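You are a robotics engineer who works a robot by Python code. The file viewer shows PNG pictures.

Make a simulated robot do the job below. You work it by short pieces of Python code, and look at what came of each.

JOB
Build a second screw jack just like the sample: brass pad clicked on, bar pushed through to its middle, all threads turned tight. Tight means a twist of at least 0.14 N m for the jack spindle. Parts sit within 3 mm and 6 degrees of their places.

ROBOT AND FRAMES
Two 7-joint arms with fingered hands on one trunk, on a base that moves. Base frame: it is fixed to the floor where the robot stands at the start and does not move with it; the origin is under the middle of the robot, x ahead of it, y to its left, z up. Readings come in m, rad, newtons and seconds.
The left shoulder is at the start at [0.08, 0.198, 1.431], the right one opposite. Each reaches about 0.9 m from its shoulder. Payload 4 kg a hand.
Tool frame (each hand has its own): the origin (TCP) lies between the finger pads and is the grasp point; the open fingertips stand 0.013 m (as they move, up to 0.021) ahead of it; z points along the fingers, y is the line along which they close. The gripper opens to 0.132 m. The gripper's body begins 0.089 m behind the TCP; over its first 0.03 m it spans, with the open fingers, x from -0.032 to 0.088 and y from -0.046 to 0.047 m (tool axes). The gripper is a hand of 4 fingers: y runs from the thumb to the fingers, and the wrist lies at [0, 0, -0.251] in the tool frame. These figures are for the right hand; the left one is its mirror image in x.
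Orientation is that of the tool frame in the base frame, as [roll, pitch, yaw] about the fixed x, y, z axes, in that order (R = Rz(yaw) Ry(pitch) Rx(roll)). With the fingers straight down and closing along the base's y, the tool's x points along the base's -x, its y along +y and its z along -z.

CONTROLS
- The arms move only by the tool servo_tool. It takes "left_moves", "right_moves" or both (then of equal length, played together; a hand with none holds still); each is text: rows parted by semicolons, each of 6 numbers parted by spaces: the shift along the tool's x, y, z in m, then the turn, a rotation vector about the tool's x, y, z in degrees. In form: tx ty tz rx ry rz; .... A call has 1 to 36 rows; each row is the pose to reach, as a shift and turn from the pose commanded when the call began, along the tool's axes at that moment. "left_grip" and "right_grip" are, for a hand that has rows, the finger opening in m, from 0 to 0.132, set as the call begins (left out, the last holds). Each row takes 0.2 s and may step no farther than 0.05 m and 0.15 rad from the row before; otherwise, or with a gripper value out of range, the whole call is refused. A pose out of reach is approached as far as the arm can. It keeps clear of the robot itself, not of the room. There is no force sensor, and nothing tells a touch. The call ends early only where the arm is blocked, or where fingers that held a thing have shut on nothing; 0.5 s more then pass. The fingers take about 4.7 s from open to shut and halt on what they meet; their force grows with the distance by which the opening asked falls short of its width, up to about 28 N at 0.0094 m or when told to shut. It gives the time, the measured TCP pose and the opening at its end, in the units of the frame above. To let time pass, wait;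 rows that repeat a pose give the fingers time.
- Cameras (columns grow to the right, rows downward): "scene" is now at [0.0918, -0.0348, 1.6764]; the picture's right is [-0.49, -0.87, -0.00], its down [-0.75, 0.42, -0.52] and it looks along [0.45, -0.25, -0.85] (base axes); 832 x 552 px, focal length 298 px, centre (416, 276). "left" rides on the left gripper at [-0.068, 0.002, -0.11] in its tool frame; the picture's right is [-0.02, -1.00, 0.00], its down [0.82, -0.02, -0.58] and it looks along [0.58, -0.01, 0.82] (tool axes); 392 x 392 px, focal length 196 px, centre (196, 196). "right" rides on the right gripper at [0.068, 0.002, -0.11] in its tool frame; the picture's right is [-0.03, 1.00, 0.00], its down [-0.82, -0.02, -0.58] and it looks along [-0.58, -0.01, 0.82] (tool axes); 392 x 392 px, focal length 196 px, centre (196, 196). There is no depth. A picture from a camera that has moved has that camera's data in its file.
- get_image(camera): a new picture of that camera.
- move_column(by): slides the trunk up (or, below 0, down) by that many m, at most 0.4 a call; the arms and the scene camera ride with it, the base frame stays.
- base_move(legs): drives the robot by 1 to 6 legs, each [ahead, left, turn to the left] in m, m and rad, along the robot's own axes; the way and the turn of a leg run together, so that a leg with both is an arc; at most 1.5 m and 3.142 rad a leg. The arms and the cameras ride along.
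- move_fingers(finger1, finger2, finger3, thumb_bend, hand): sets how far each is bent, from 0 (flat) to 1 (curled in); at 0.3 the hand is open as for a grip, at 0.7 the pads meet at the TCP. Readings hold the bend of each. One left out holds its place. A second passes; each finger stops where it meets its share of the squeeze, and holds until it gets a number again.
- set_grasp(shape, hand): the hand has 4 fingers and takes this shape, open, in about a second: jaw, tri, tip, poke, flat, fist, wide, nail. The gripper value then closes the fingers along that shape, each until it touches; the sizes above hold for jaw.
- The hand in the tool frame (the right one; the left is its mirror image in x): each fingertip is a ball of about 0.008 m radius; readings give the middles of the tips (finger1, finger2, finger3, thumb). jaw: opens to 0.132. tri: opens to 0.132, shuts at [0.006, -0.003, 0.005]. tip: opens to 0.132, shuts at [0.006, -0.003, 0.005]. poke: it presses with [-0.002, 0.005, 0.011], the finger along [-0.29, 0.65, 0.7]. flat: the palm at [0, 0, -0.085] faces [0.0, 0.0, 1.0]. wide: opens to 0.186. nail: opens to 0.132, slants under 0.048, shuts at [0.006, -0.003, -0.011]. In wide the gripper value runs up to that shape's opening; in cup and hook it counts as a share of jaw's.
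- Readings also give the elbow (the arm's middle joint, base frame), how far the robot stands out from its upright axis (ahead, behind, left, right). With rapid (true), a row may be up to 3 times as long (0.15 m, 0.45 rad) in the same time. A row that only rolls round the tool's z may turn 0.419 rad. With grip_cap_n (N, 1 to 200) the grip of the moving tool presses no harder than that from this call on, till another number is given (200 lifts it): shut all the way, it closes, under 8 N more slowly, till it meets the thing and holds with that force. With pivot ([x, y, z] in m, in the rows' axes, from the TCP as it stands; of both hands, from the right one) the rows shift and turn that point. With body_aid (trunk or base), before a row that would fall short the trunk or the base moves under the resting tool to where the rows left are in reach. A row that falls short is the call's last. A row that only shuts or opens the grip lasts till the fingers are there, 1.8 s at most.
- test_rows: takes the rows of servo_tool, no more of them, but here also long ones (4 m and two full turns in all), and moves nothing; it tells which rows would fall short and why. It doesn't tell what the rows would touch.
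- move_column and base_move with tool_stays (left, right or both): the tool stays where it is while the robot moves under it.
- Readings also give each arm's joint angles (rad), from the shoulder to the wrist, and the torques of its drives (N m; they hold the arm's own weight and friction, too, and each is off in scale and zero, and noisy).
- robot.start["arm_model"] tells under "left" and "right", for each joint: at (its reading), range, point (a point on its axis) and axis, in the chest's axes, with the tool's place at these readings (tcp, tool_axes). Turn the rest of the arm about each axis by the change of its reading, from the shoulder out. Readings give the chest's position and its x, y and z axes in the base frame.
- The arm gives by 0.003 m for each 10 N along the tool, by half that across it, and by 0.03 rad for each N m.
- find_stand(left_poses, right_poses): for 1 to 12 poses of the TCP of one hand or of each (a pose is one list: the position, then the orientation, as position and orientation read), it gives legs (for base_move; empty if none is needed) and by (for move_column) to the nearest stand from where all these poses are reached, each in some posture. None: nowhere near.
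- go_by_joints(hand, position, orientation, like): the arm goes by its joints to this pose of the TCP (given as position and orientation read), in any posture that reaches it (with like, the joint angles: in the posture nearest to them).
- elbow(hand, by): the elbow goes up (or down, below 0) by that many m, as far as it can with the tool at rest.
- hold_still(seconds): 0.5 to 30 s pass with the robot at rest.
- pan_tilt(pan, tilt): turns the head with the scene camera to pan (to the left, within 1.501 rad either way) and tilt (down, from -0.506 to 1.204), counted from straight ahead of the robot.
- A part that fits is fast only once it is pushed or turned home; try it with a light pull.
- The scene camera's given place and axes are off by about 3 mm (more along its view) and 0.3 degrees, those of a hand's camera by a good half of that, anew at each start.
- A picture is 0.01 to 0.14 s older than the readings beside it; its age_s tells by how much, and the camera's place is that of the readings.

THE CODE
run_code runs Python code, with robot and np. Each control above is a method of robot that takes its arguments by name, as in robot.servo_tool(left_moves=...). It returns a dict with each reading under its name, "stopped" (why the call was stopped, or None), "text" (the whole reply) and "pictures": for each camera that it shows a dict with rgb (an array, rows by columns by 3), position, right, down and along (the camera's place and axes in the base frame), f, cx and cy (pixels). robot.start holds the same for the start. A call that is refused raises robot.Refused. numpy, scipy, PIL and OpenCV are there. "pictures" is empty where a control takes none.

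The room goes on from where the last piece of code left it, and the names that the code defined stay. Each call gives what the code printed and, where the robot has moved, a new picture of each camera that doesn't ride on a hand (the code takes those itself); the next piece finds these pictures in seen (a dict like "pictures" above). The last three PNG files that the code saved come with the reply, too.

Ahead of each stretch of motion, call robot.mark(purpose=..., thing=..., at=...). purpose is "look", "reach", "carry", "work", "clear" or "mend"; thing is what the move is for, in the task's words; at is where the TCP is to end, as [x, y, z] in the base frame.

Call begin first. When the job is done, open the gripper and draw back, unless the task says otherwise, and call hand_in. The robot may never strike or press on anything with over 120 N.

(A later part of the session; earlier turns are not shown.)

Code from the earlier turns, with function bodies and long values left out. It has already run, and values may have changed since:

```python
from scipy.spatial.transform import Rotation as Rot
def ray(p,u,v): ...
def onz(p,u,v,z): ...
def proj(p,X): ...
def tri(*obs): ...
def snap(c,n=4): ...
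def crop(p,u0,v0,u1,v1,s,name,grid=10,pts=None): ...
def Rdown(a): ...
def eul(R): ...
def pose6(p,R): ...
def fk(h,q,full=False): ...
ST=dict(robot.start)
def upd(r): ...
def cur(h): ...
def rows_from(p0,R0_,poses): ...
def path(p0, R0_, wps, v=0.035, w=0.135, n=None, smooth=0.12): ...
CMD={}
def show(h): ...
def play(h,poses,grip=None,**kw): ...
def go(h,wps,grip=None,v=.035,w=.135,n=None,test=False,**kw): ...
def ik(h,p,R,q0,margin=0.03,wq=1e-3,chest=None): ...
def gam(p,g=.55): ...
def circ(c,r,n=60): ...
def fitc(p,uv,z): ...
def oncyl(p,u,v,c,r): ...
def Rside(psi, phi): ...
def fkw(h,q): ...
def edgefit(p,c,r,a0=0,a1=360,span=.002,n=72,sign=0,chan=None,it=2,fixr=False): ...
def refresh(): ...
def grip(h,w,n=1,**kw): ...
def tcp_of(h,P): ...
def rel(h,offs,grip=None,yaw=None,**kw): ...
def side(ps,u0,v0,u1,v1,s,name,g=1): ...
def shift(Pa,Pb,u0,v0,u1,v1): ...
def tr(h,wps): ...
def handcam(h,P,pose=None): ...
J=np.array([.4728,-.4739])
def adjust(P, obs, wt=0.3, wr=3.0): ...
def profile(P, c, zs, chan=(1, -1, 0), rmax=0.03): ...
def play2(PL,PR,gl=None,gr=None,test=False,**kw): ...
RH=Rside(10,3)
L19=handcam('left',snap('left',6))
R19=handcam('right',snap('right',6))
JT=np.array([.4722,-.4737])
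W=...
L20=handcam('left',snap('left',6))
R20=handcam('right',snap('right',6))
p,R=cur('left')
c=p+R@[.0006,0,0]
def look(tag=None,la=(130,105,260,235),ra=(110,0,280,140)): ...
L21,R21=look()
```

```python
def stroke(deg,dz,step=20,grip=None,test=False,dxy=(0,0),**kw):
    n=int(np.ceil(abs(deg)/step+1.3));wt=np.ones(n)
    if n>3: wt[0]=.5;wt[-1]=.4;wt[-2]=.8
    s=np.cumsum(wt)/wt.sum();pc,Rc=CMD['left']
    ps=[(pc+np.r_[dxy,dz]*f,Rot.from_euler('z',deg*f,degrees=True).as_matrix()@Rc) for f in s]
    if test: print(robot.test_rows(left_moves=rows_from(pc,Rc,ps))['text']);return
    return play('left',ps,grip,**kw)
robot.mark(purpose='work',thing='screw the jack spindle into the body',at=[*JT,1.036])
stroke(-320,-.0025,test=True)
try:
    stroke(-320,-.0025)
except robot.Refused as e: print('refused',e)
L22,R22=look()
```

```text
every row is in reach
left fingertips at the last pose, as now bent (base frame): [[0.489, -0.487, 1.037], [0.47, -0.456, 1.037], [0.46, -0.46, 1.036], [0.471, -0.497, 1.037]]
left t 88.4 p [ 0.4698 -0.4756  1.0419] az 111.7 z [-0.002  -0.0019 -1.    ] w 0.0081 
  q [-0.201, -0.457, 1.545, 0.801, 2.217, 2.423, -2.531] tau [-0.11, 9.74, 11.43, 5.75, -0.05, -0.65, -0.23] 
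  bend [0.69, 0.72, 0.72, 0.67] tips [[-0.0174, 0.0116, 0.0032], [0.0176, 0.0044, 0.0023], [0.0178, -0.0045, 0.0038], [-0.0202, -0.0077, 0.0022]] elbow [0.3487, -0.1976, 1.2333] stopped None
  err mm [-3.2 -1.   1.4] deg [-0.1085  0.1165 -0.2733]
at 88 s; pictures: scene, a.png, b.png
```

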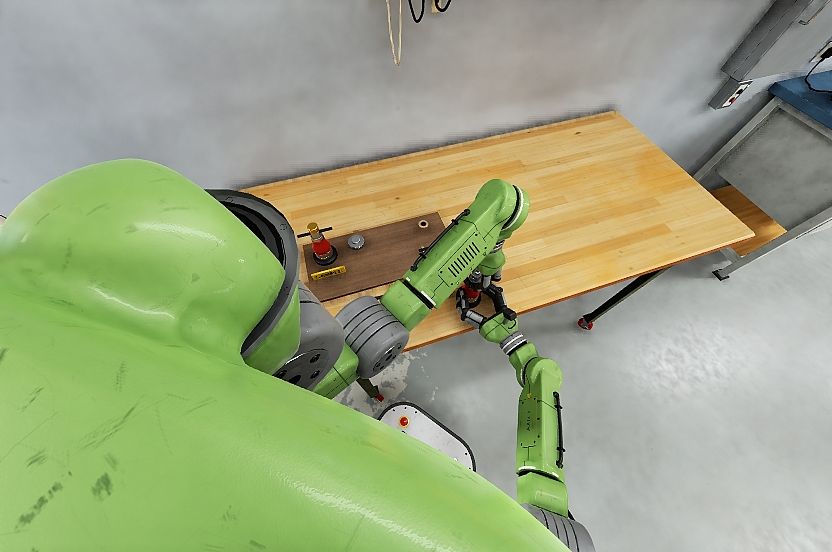

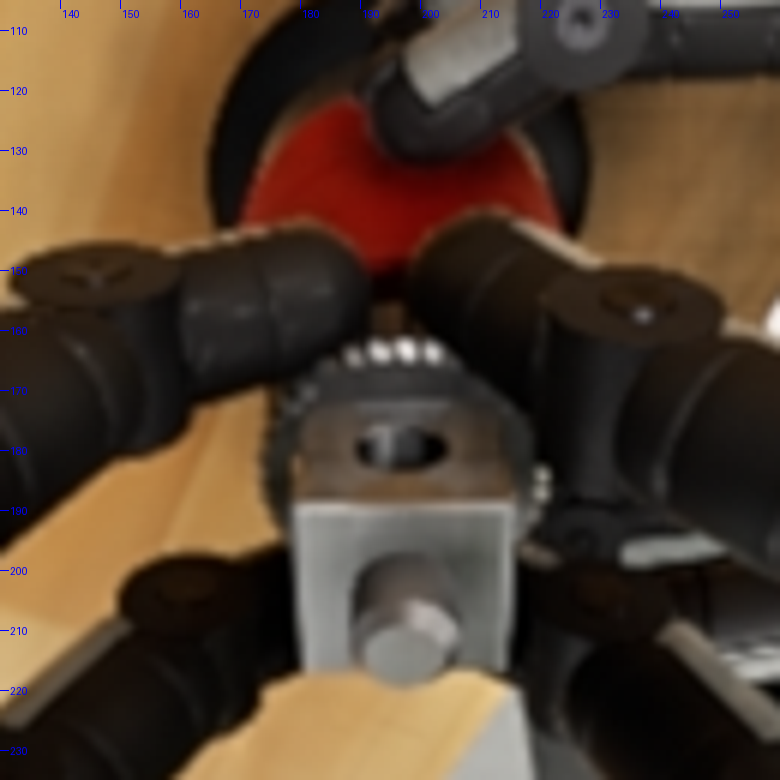

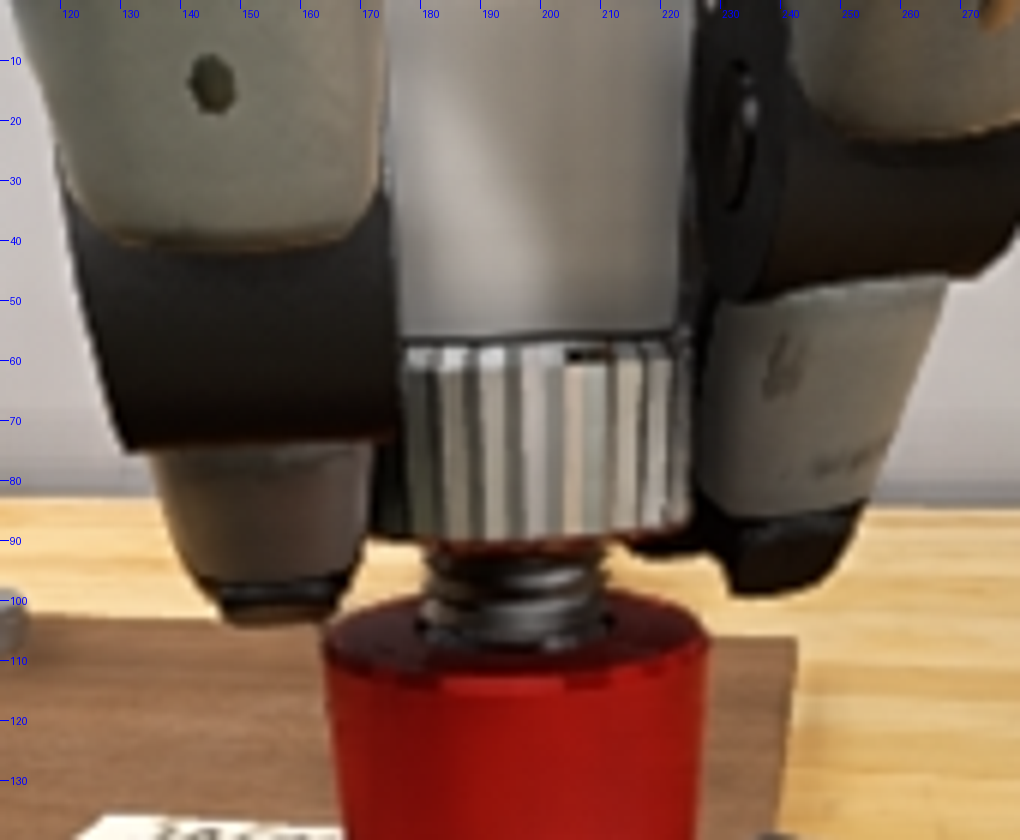

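```python
RP=(np.r_[J,.976]-RH[:,2]*.0045,RH)   # right hand pose in the left hand's frame
def rc(P): return handcam('right',P,RP)
P=rc(R22)
for z in(1.023,1.024,1.025):
    print(edgefit(rc(R20),[*J,z],.008,span=.002),onz(rc(R20),195.2,104.3,z))
ax=onz(rc(R20),195.2,104.3,1.024)
print('body',oncyl(P,195,112.8,J,.0152),oncyl(P,195,115.6,J,.0163))
for Q,vs in((R20,(24.5,28,62.3,65.5)),(R21,(52,55.5,85,88)),(R22,(57.3,60.7,89.7,92.7))):
    print([round(oncyl(rc(Q),190,v,J,r),4) for v,r in zip(vs,(.015,.016,.016,.015))])
for u,v in((166,102),(146,102),(155,104.3),(232,98),(245,98)):
    o,d=ray(P,u,v);print([ (o+d*((np.r_[J,0]-o)@np.r_[np.cos(.38),np.sin(.38),0]-y)/(d@np.r_[np.cos(.38),np.sin(.38),0])-np.r_[J,0]).round(4) for y in(0.002,.008)])
```

```text
(array([ 0.473 , -0.4743,  1.023 ]), np.float64(0.010658578185162335), np.float64(0.00035019413350221434), 66) [ 0.4786 -0.4737  1.023 ]
(array([ 0.4747, -0.4744,  1.024 ]), np.float64(0.009013062450148027), np.float64(0.00021039685228191763), 72) [ 0.4744 -0.4745  1.024 ]
(array([ 0.4706, -0.4752,  1.025 ]), np.float64(0.008673039739490724), np.float64(0.00020312473007165054), 72) [ 0.4701 -0.4753  1.025 ]
body 1.0241590660437092 1.023218705009615
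[np.float64(1.0552), np.float64(1.0541), np.float64(1.0437), np.float64(1.0426)]
[np.float64(1.047), np.float64(1.0459), np.float64(1.0357), np.float64(1.0344)]
[np.float64(1.0453), np.float64(1.0442), np.float64(1.0339), np.float64(1.0326)]
[array([-0.0072,  0.0125,  1.0269]), array([-0.0129,  0.0106,  1.0282])]
[array([-0.0108,  0.0215,  1.0276]), array([-0.0163,  0.0191,  1.0289])]
[array([-0.0092,  0.0177,  1.0263]), array([-0.0148,  0.0155,  1.0276])]
[array([ 0.0057, -0.0197,  1.0264]), array([-0.0007, -0.0197,  1.0277])]
[array([ 0.0084, -0.0265,  1.0259]), array([ 0.0018, -0.0262,  1.0272])]
at 88 s; pictures: none, as the robot has not moved
```

```python
def turn(deg,dz,grip=None,step=23,dxy=(0,0),dz0=0,wait=1,**kw):
    # set the grip, then roll about the spindle's axis; dz0 comes early, dz along the turn
    n=int(np.ceil(abs(deg)/step+1.2));wt=np.ones(n)
    if n>3: wt[0]=.55;wt[-1]=.4;wt[-2]=.85
    s=np.cumsum(wt)/wt.sum();pc,Rc=CMD['left']
    ps=[(pc,Rc)]*(wait if grip is not None else 0)+[(pc+np.r_[dxy,dz]*f+[0,0,dz0*min(1,f*6)],Rot.from_euler('z',deg*f,degrees=True).as_matrix()@Rc) for f in s]
    return play('left',ps,grip,**kw)
turn(320,0,grip=.024,dxy=(-.0006,.0005),dz0=.0045)
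L23,R23=look()
```

```text
left t 92.9 p [ 0.4723 -0.4742  1.0453] az 72.1 z [ 0.0009  0.0008 -1.    ] w 0.0236 
  q [-0.199, -0.307, 1.196, 1.143, 1.948, 2.749, 2.794] tau [0.01, 9.49, 13.28, 6.07, 0.11, -0.05, -0.09] 
  bend [0.63, 0.63, 0.63, 0.63] tips [[-0.0176, 0.0207, 0.0055], [0.0178, 0.0199, 0.0052], [0.0186, -0.0207, 0.0046], [-0.0191, -0.0196, 0.0045]] elbow [0.3535, -0.2098, 1.1928] stopped None
  err mm [-0.1 -0.1  0.3] deg [ 0.0441 -0.0499  0.1354]
at 93 s; pictures: scene, a.png, b.png
```

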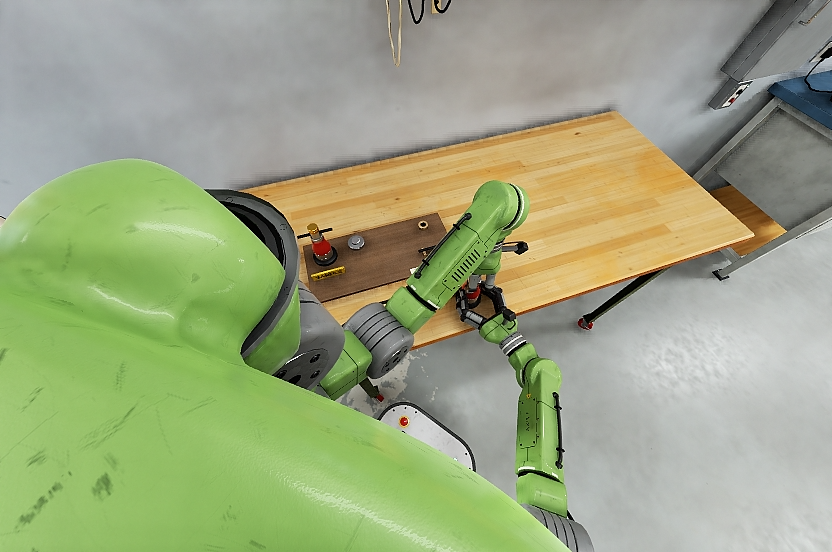

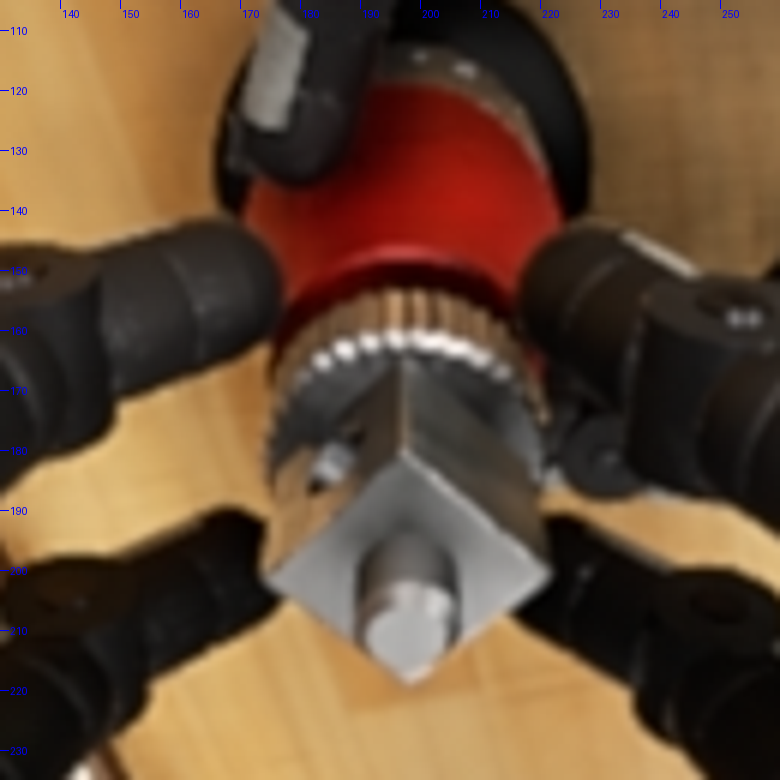

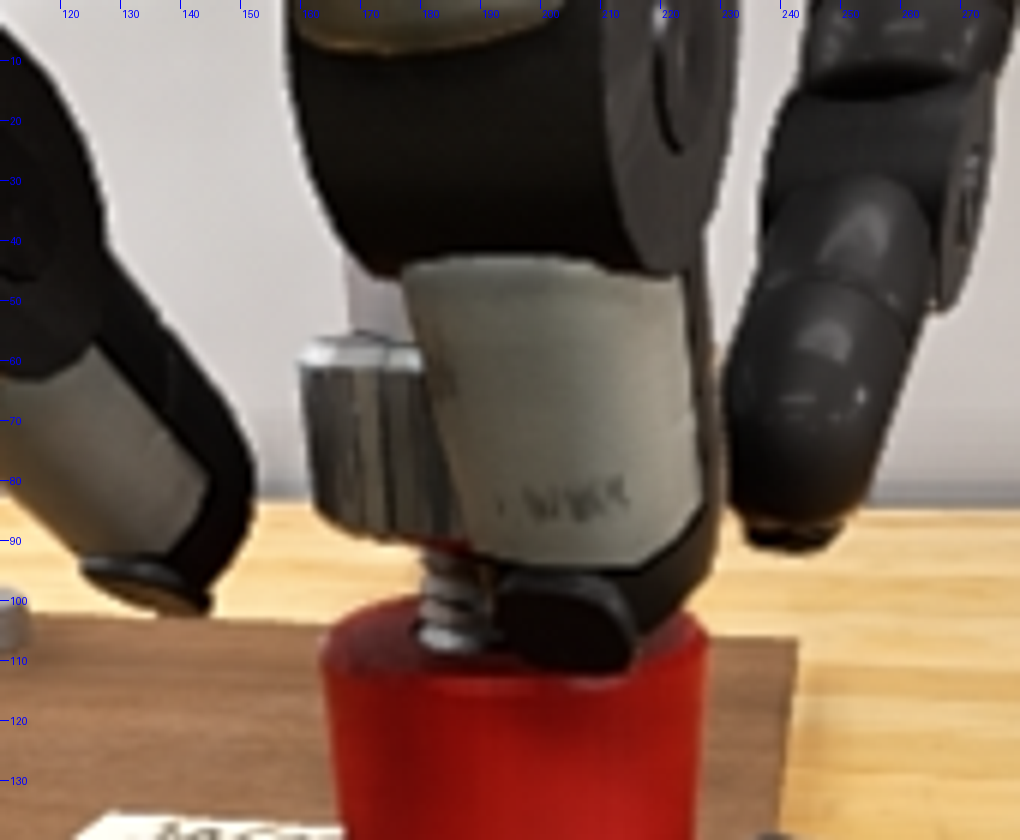

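```python
turn(-320,-.0018,grip=0.0,step=20,dz0=-.0008)
L24,R24=look()
```

```text
left t 98.2 p [ 0.471  -0.4727  1.0417] az 111.8 z [-0.0019  0.0003 -1.    ] w 0.0108 
  q [-0.202, -0.482, 1.588, 0.763, 2.246, 2.379, -2.498] tau [-0.92, 10.22, 13.99, 7.04, 0.3, -0.36, -0.08] 
  bend [0.69, 0.72, 0.71, 0.66] tips [[-0.018, 0.0108, 0.0052], [0.0183, 0.0049, 0.0041], [0.0177, -0.0062, 0.0028], [-0.0196, -0.0097, 0.0034]] elbow [0.3481, -0.1942, 1.2393] stopped None
  err mm [-1.4  1.4 -0.7] deg [ 0.0191  0.106  -0.2159]
at 98 s; pictures: scene, a.png, b.png
```

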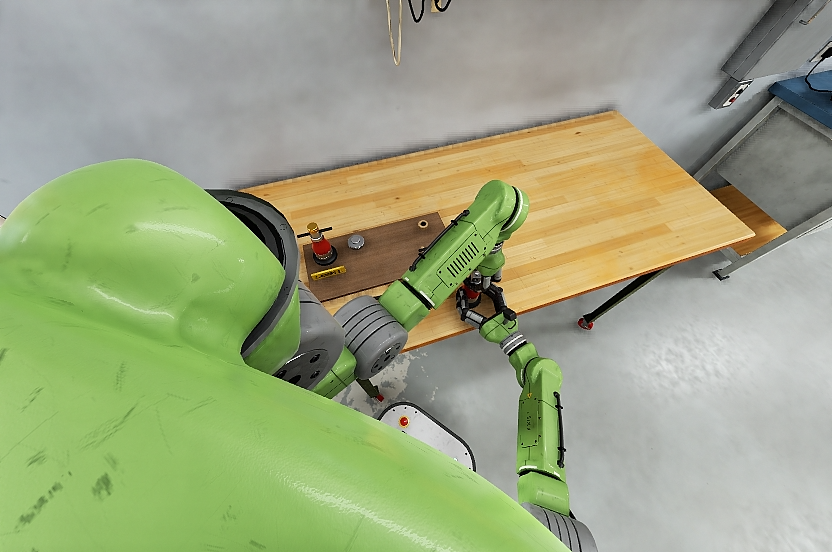

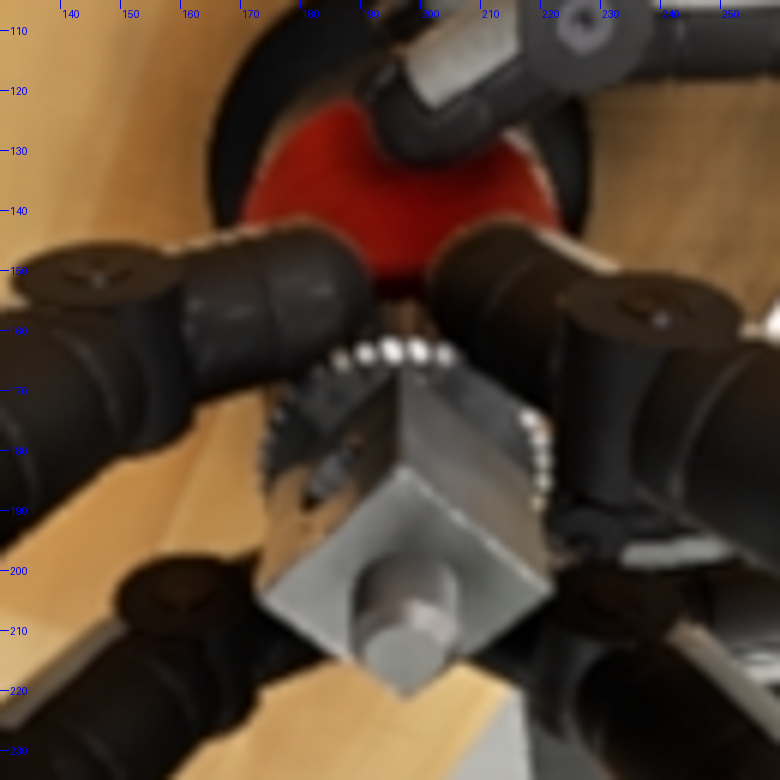

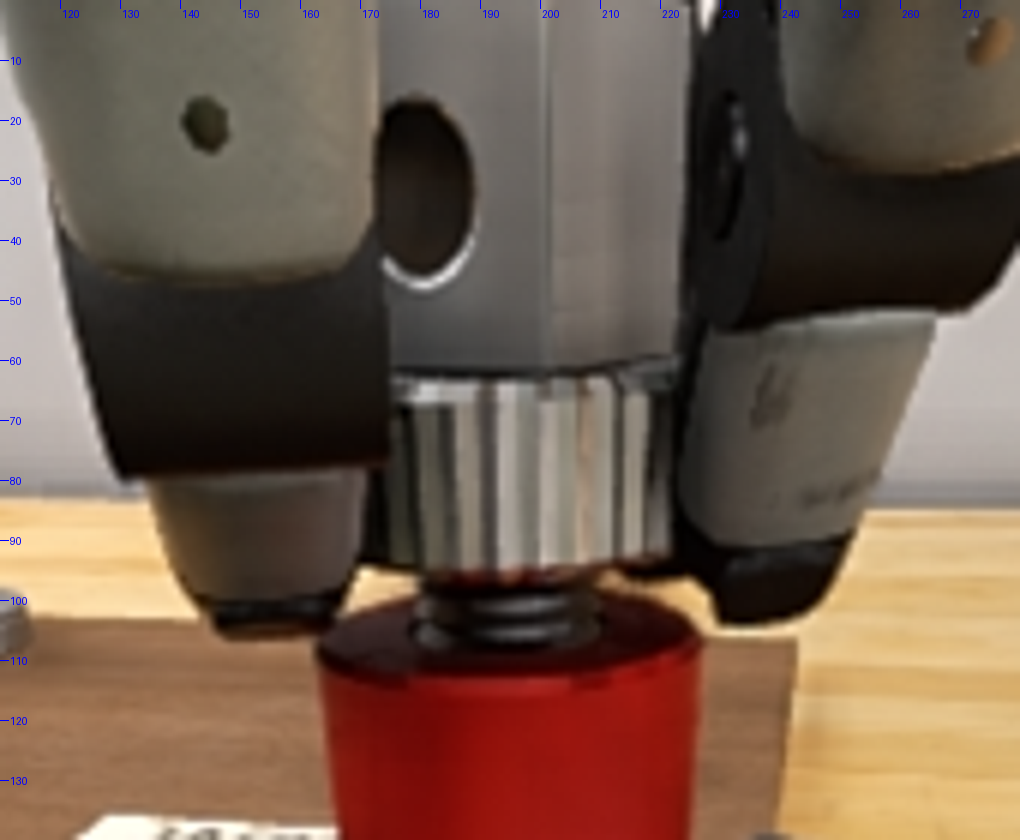

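```python
turn(320,0,grip=.024,dz0=.0047)
turn(-320,-.0018,grip=0.0,step=20,dz0=-.0018)
L25,R25=look()
```

```text
left t 103.6 p [ 0.4715 -0.4736  1.0464] az 71.8 z [-0.0022  0.0018 -1.    ] w 0.025 
  q [-0.202, -0.293, 1.176, 1.155, 1.918, 2.784, 2.759] tau [0.18, 10.27, 12.16, 6.53, -0.06, 0.07, -0.1] 
  bend [0.63, 0.63, 0.62, 0.62] tips [[-0.018, 0.0201, 0.0048], [0.0179, 0.0195, 0.0059], [0.018, -0.0197, 0.0051], [-0.0191, -0.0205, 0.0052]] elbow [0.3548, -0.2079, 1.1918] stopped None
  err mm [-0.9  0.5 -0.7] deg [ 0.1006  0.1234 -0.2083]
left t 109.1 p [ 0.47   -0.4736  1.0434] az 111.5 z [-0.0013  0.0016 -1.    ] w 0.0085 
  q [-0.201, -0.457, 1.562, 0.789, 2.21, 2.433, -2.545] tau [-0.29, 10.88, 14.13, 8.04, -0.21, -0.69, -0.12] 
  bend [0.68, 0.72, 0.71, 0.67] tips [[-0.0179, 0.0116, 0.0046], [0.0187, 0.0043, 0.0035], [0.0187, -0.0055, 0.0046], [-0.0211, -0.0074, 0.0027]] elbow [0.3521, -0.2004, 1.2318] stopped None
  err mm [-2.4  0.5 -0.1] deg [ 0.0939  0.074  -0.5024]
at 109 s; pictures: scene, a.png, b.png
```

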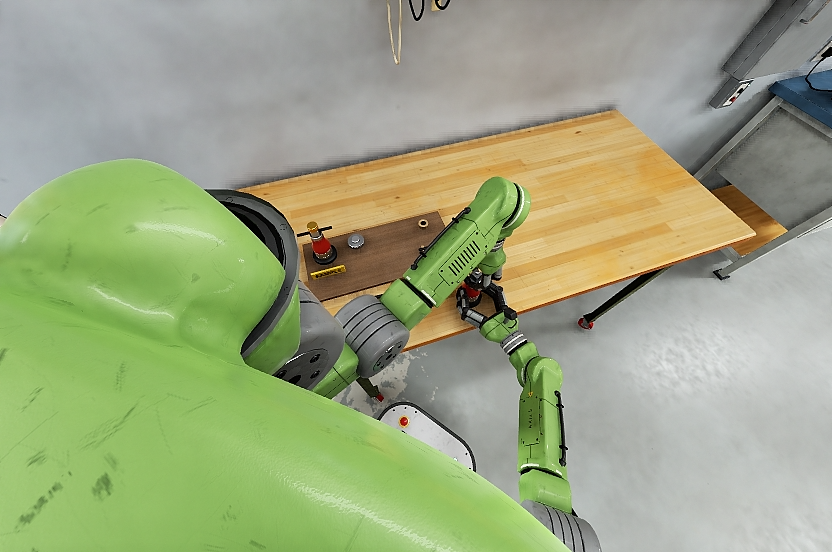

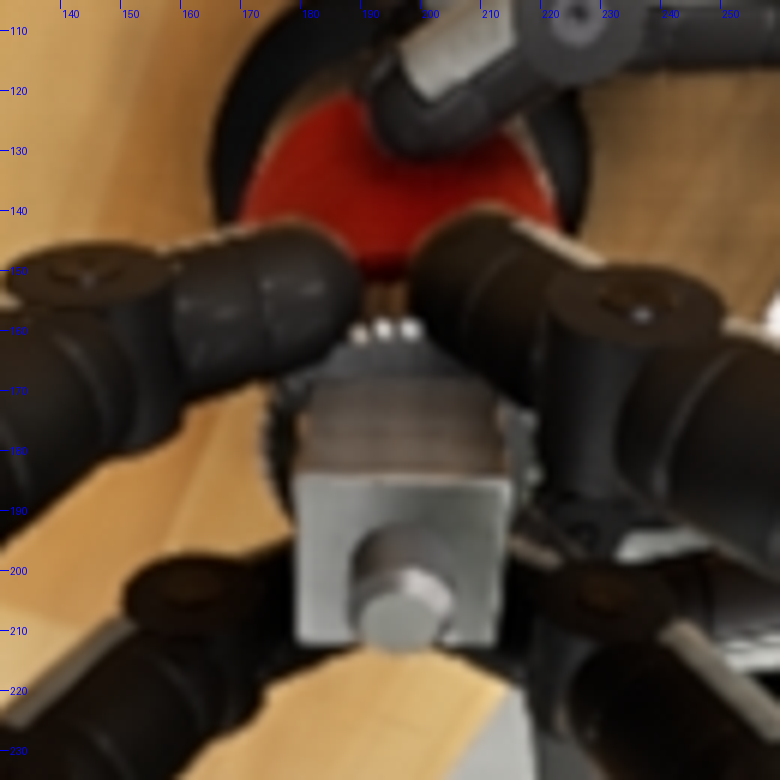

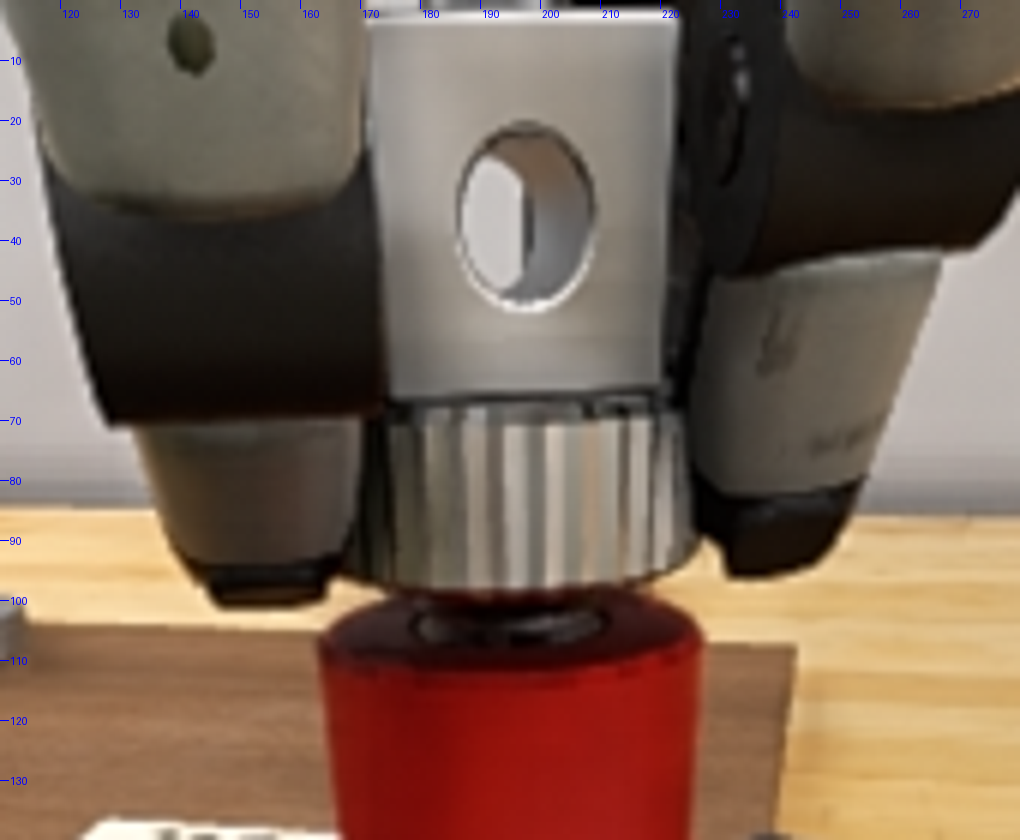

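```python
show('right');print(ST['chest position'],ST['trunk travel left (down, up)'],ST['robot x, y, heading'])
turn(320,0,grip=.024,dz0=.0022)
turn(-320,-.0018,grip=0.0,step=20,dz0=-.0024)
show('right');print(ST['chest position'],ST['trunk travel left (down, up)'],ST['robot x, y, heading'])
L26,R26=look(ra=(110,0,280,270))
```

```text
right t 109.1 p [ 0.4701 -0.4768  0.9797] az 12.2 z [ 0.9827  0.1792 -0.0468] w 0.0417 
  q [-0.297, -0.431, 0.742, 0.932, 2.066, -1.014, -0.124] tau [-0.09, 4.37, 6.04, 4.23, -0.07, -0.07, -0.07] 
  bend [0.6, 0.58, 0.58, 0.57] tips [[0.0178, 0.0265, 0.0038], [-0.0184, 0.0277, 0.0037], [-0.0182, -0.0285, 0.0046], [0.0183, -0.0271, 0.0037]] elbow [0.0014, -0.3502, 1.1227] stopped None
[0.1065, -0.1618, 1.4262] [-0.839, 0.001] [0.1059, -0.1644, -0.958]
left t 113.6 p [ 0.4716 -0.4739  1.0457] az 72.1 z [ 0.0047 -0.0005 -1.    ] w 0.0241 
  q [-0.204, -0.3, 1.185, 1.155, 1.923, 2.772, 2.777] tau [-0.71, 10.46, 12.33, 6.06, 0.17, -0.06, -0.15] 
  bend [0.63, 0.62, 0.63, 0.63] tips [[-0.0177, 0.02, 0.0054], [0.0184, 0.0197, 0.0057], [0.0178, -0.0201, 0.0048], [-0.0187, -0.0202, 0.0049]] elbow [0.353, -0.2077, 1.192] stopped None
  err mm [-0.8  0.2  0. ] deg [-0.0265 -0.268   0.1353]
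left t 119.3 p [ 0.4712 -0.4738  1.0418] az 111.7 z [ 0.0031 -0.0009 -1.    ] w 0.0077 
  q [-0.202, -0.457, 1.546, 0.81, 2.203, 2.436, -2.543] tau [-0.18, 11.45, 13.91, 6.87, 0.0, -0.53, -0.13] 
  bend [0.69, 0.72, 0.72, 0.68] tips [[-0.018, 0.0108, 0.0027], [0.0178, 0.0057, 0.0027], [0.0186, -0.005, 0.0039], [-0.0211, -0.008, 0.0033]] elbow [0.3496, -0.1992, 1.2282] stopped None
  err mm [-1.2  0.3  0.3] deg [-0.0511 -0.1805 -0.3304]
right t 119.3 p [ 0.4702 -0.4768  0.9797] az 13.3 z [ 0.9832  0.1762 -0.0467] w 0.0418 
  q [-0.297, -0.421, 0.71, 0.962, 2.059, -1.012, -0.113] tau [0.08, 4.6, 5.69, 4.18, -0.1, -0.08, -0.05] 
  bend [0.6, 0.58, 0.58, 0.57] tips [[0.0178, 0.0265, 0.0038], [-0.0184, 0.0277, 0.0037], [-0.0182, -0.0285, 0.0046], [0.0183, -0.0271, 0.0037]] elbow [0.0001, -0.3522, 1.1211] stopped None
[0.1065, -0.1637, 1.425] [-0.839, 0.001] [0.106, -0.1643, -0.958]
at 119 s; pictures: scene, a.png, b.png
```

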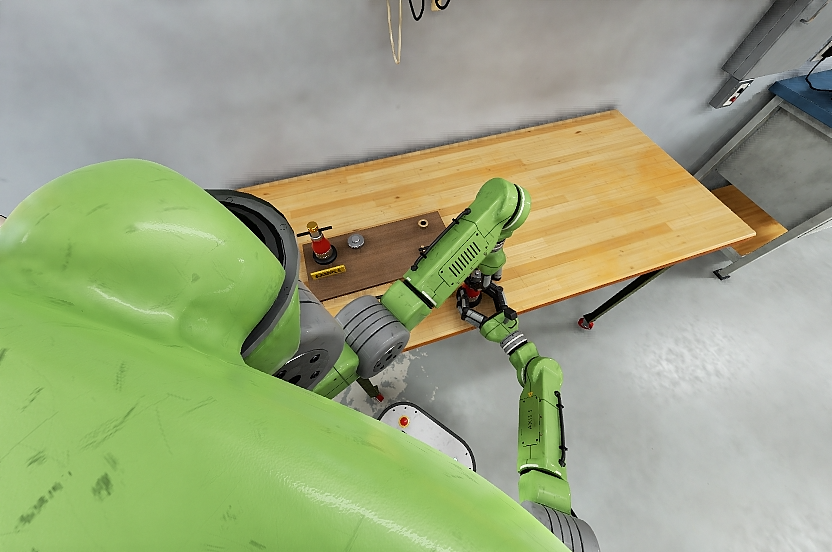

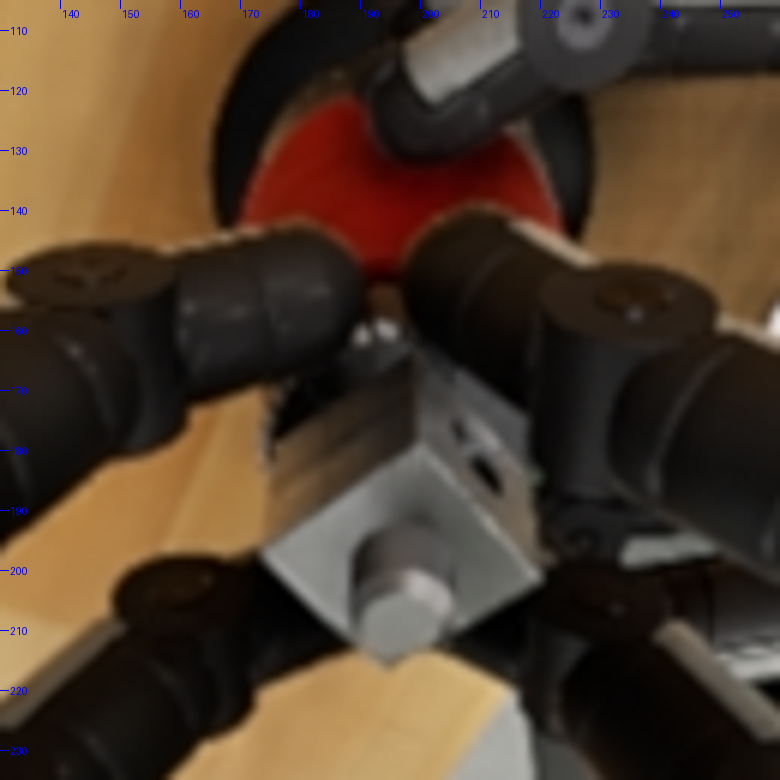

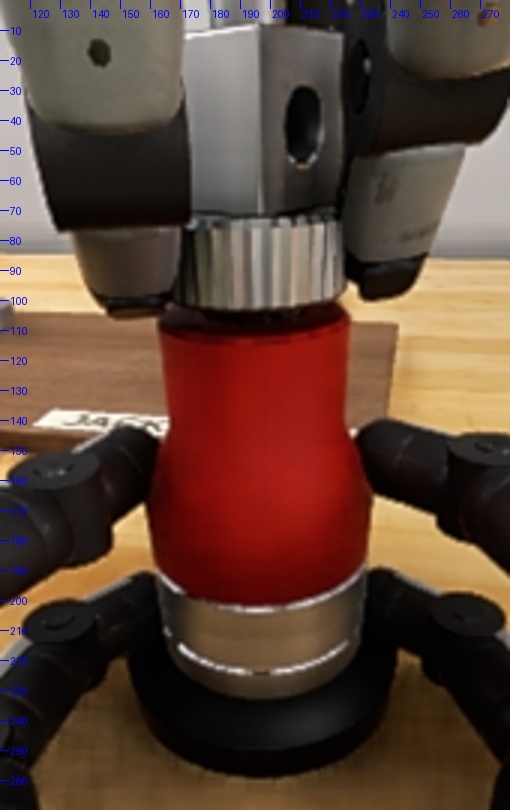

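```python
turn(320,0,grip=.024,dz0=.003)
turn(-320,-.0018,grip=0.0,step=20,dz0=-.0018)
L27,R27=look()
crop(gam(R27,.6),150,60,240,130,12,'c.png',5)
```

```text
left t 123.8 p [ 0.4712 -0.475   1.0438] az 72.0 z [-0.0003  0.0011 -1.    ] w 0.023 
  q [-0.202, -0.304, 1.194, 1.145, 1.934, 2.765, 2.777] tau [-1.36, 9.63, 12.28, 6.66, 0.01, -0.09, -0.11] 
  bend [0.63, 0.63, 0.63, 0.63] tips [[-0.0181, 0.0201, 0.005], [0.0181, 0.0204, 0.0045], [0.0176, -0.0202, 0.0048], [-0.0181, -0.0199, 0.0065]] elbow [0.3533, -0.2077, 1.1904] stopped None
  err mm [-1.2 -0.9 -0.7] deg [ 0.065   0.0146 -0.0365]
left t 129.1 p [ 0.4712 -0.4733  1.04  ] az 112.0 z [-0.0017  0.0026 -1.    ] w 0.0092 
  q [-0.201, -0.456, 1.546, 0.805, 2.204, 2.436, -2.536] tau [0.16, 10.02, 13.8, 7.52, 0.05, -0.43, -0.06] 
  bend [0.68, 0.72, 0.71, 0.67] tips [[-0.0181, 0.0119, 0.0039], [0.0177, 0.0049, 0.0039], [0.0182, -0.0062, 0.003], [-0.0199, -0.0112, 0.0036]] elbow [0.3526, -0.1988, 1.2276] stopped None
  err mm [-1.2  0.8 -0.9] deg [0.1466 0.0959 0.0133]
at 129 s; pictures: scene, a.png, b.png, c.png
```

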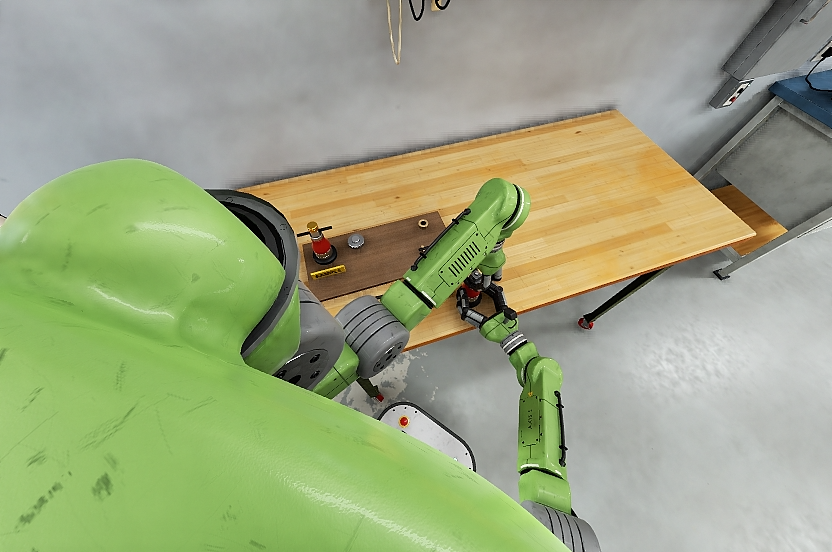

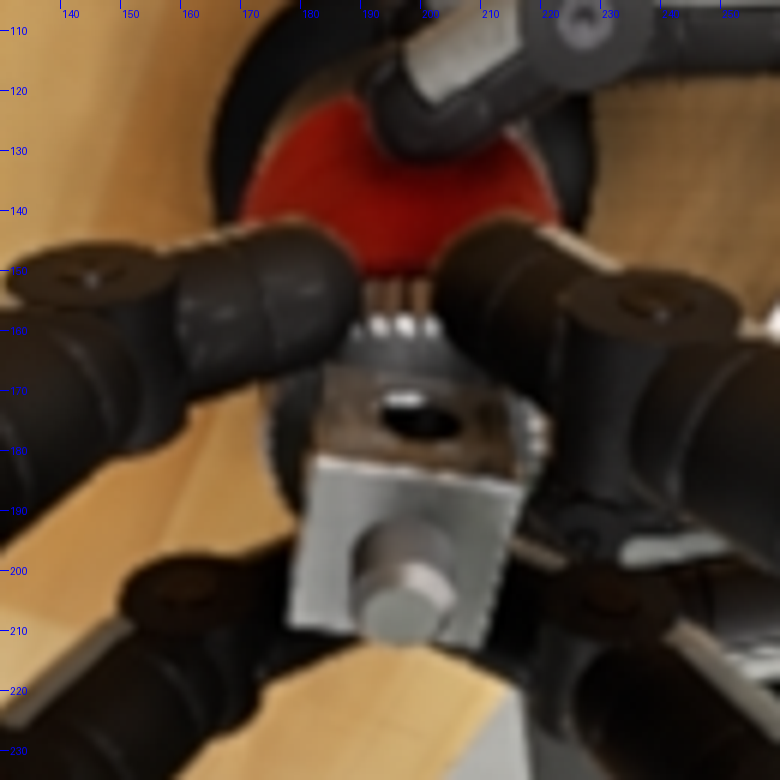

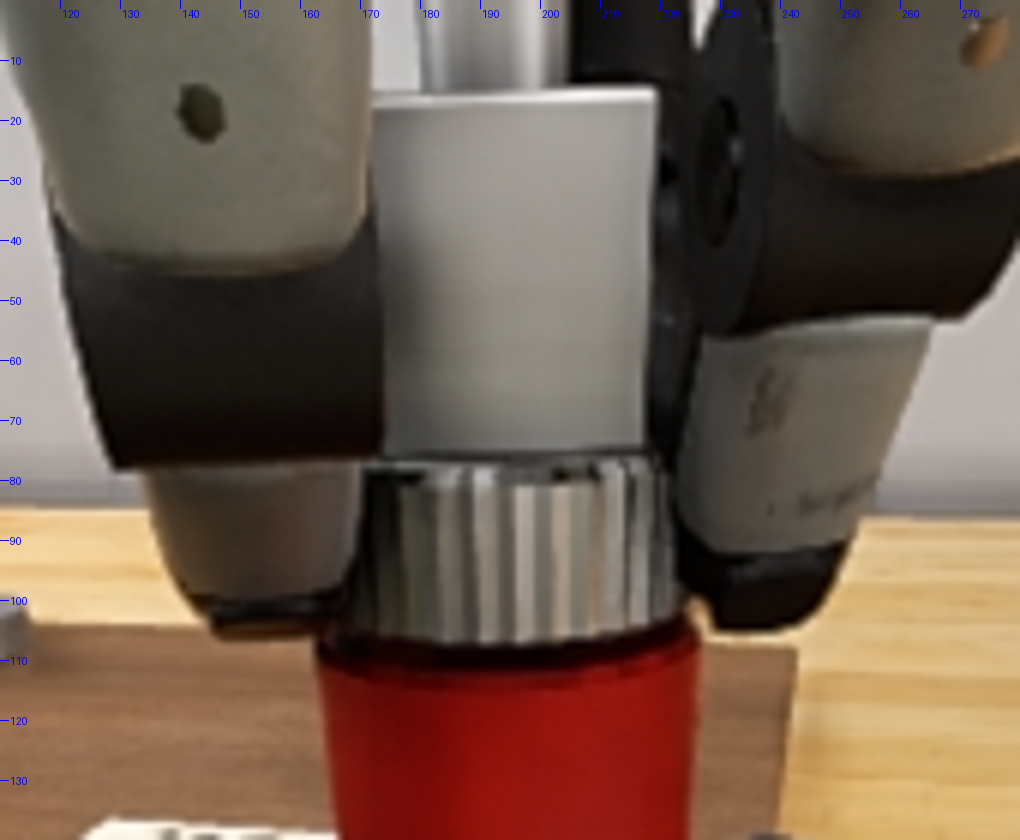

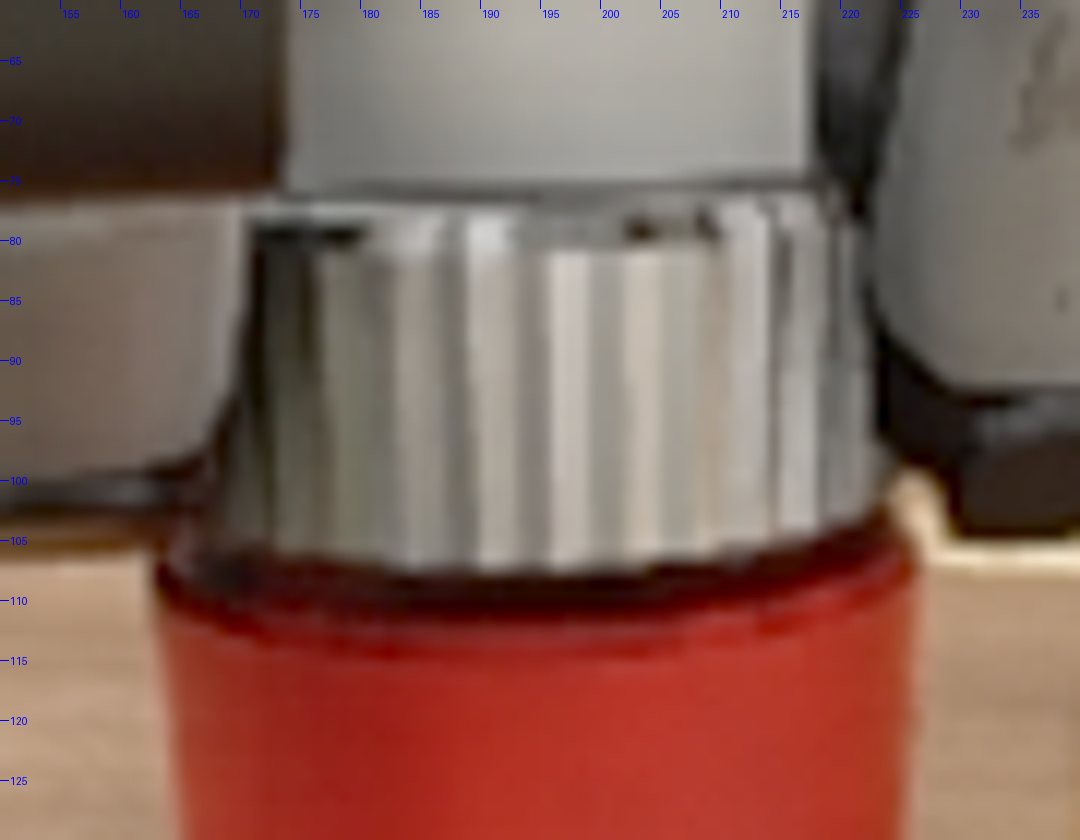

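```python
def headaz(L,uvs,z):
    C=np.array([onz(L,u,v,z) for u,v in uvs]);D=C-np.roll(C,1,0)
    return C.mean(0),[round(float(np.degrees(np.arctan2(d[1],d[0]))%90),1) for d in D],np.linalg.norm(D,axis=1)
print(headaz(L27,[(182.7,181),(217.3,185.7),(210,212.7),(177.7,208.8)],1.057))
turn(290,0,grip=.024,dz0=.0026)
turn(-150,-.0008,grip=0.0,step=18,dz0=-.002)
L28,R28=look()
crop(gam(R28,.6),150,60,240,130,12,'c.png',5)
```

```text
(array([ 0.4714, -0.4742,  1.057 ]), [12.4, 14.3, 14.0, 14.4], array([0.0201, 0.0195, 0.0201, 0.0201]))
left t 133.5 p [ 0.4711 -0.4723  1.0438] az 42.1 z [-0.0012 -0.0032 -1.    ] w 0.0245 
  q [-0.199, -0.351, 1.281, 1.066, 2.037, 2.649, 2.354] tau [0.03, 9.26, 12.59, 6.13, 0.06, 0.04, -0.11] 
  bend [0.63, 0.62, 0.63, 0.62] tips [[-0.0184, 0.0199, 0.0059], [0.0179, 0.0202, 0.0049], [0.0178, -0.02, 0.0054], [-0.0194, -0.0205, 0.005]] elbow [0.3528, -0.2064, 1.2012] stopped None
  err mm [-1.3  1.8  0.3] deg [-0.1829  0.0666  0.0552]
left t 137.2 p [ 0.4707 -0.4762  1.0414] az -108.5 z [-0.0072 -0.0071 -0.9999] w 0.0081 
  q [-0.197, -0.454, 1.538, 0.815, 2.218, 2.429, -0.096] tau [0.17, 8.93, 11.64, 5.31, -0.31, 0.31, -0.11] 
  bend [0.68, 0.71, 0.72, 0.68] tips [[-0.018, 0.013, 0.0039], [0.0175, 0.006, 0.0028], [0.0178, -0.005, 0.0025], [-0.0199, -0.008, 0.0036]] elbow [0.3507, -0.1969, 1.2302] stopped None
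  err mm [-1.7 -2.1  0.7] deg [-0.4075  0.4113 -0.4621]
at 137 s; pictures: scene, a.png, b.png, c.png
```

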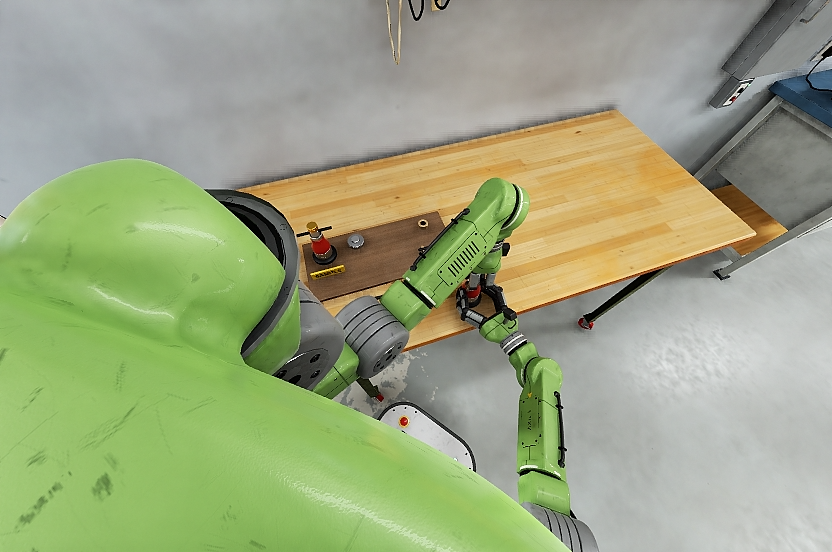

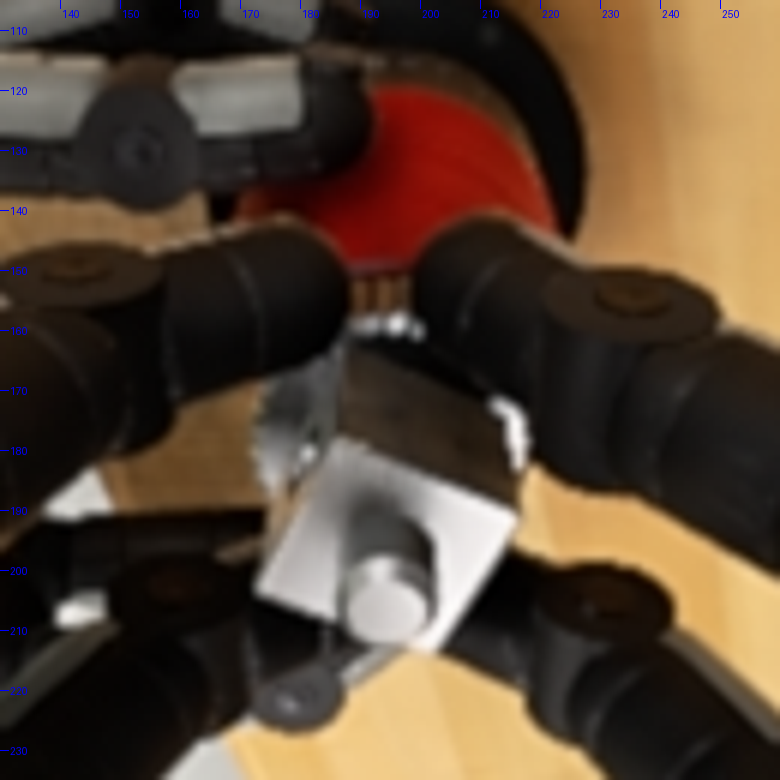

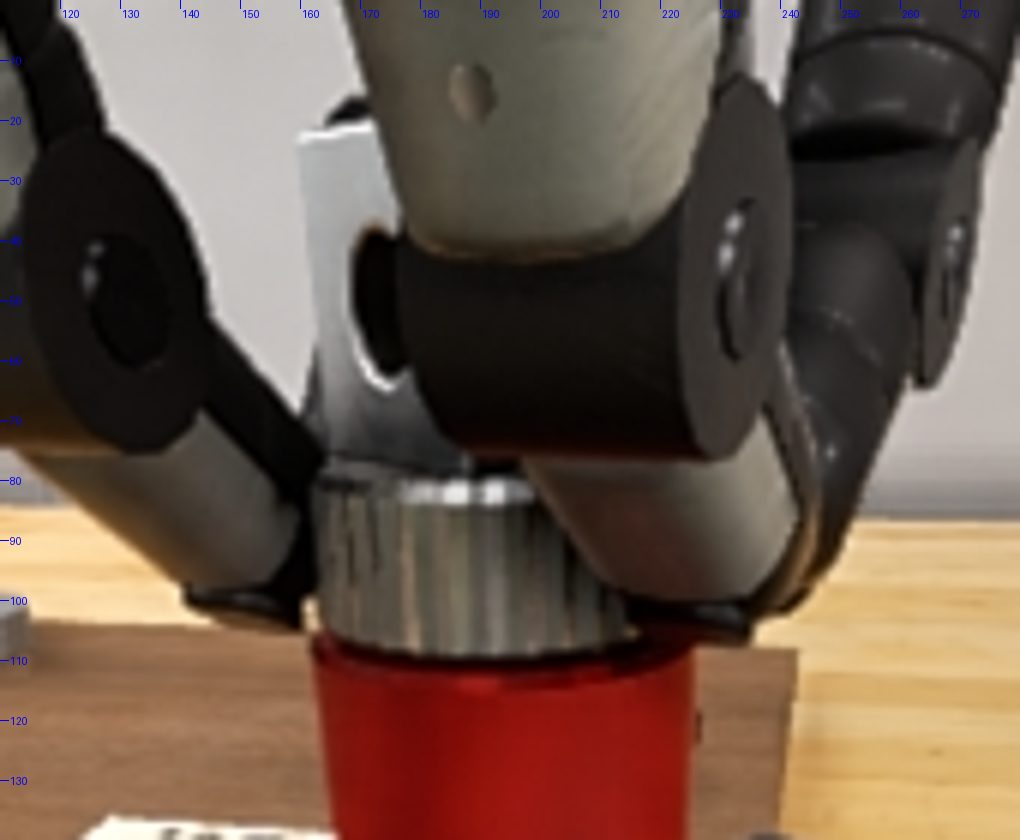

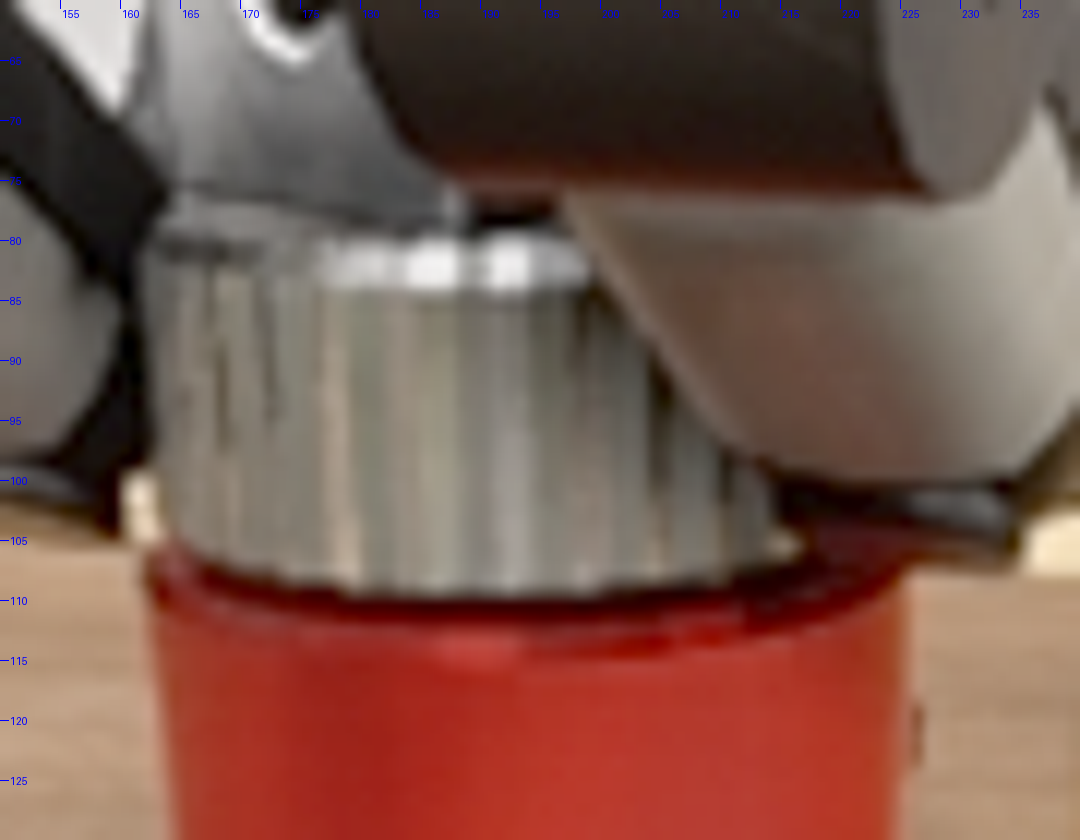

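```python
print(headaz(L28,[(186.5,177.5),(216.5,190.5),(202.7,213.7),(172,203.5)],1.056))
turn(-50,-.0002,step=12)
L29,R29=look();show('right')
```

```text
(array([ 0.4694, -0.476 ,  1.056 ]), [45.8, 46.1, 49.6, 49.6], array([0.0207, 0.0194, 0.0195, 0.0207]))
left t 138.9 p [ 0.4695 -0.4764  1.041 ] az -158.0 z [-0.0037 -0.0043 -1.    ] w 0.0079 
  q [-0.201, -0.471, 1.573, 0.784, 2.236, 2.403, -0.939] tau [1.43, 8.81, 12.66, 6.17, -1.25, -0.45, -0.28] 
  bend [0.68, 0.72, 0.72, 0.68] tips [[-0.018, 0.013, 0.0039], [0.0176, 0.0051, 0.0031], [0.0181, -0.0059, 0.0038], [-0.0199, -0.008, 0.0036]] elbow [0.3497, -0.1992, 1.2328] stopped None
  err mm [-2.9 -2.3  0.5] deg [-0.245   0.21   -0.0214]
right t 138.9 p [ 0.4681 -0.4764  0.9796] az 16.6 z [ 0.9828  0.1781 -0.0485] w 0.0417 
  q [-0.3, -0.424, 0.712, 0.963, 2.059, -1.007, -0.12] tau [1.53, 4.38, 5.95, 4.15, 0.08, 0.82, -0.02] 
  bend [0.6, 0.58, 0.58, 0.57] tips [[0.0178, 0.0265, 0.0038], [-0.0184, 0.0277, 0.0037], [-0.0182, -0.0285, 0.0046], [0.0183, -0.0271, 0.0037]] elbow [0.0015, -0.347, 1.1236] stopped None
at 139 s; pictures: scene, a.png, b.png
```

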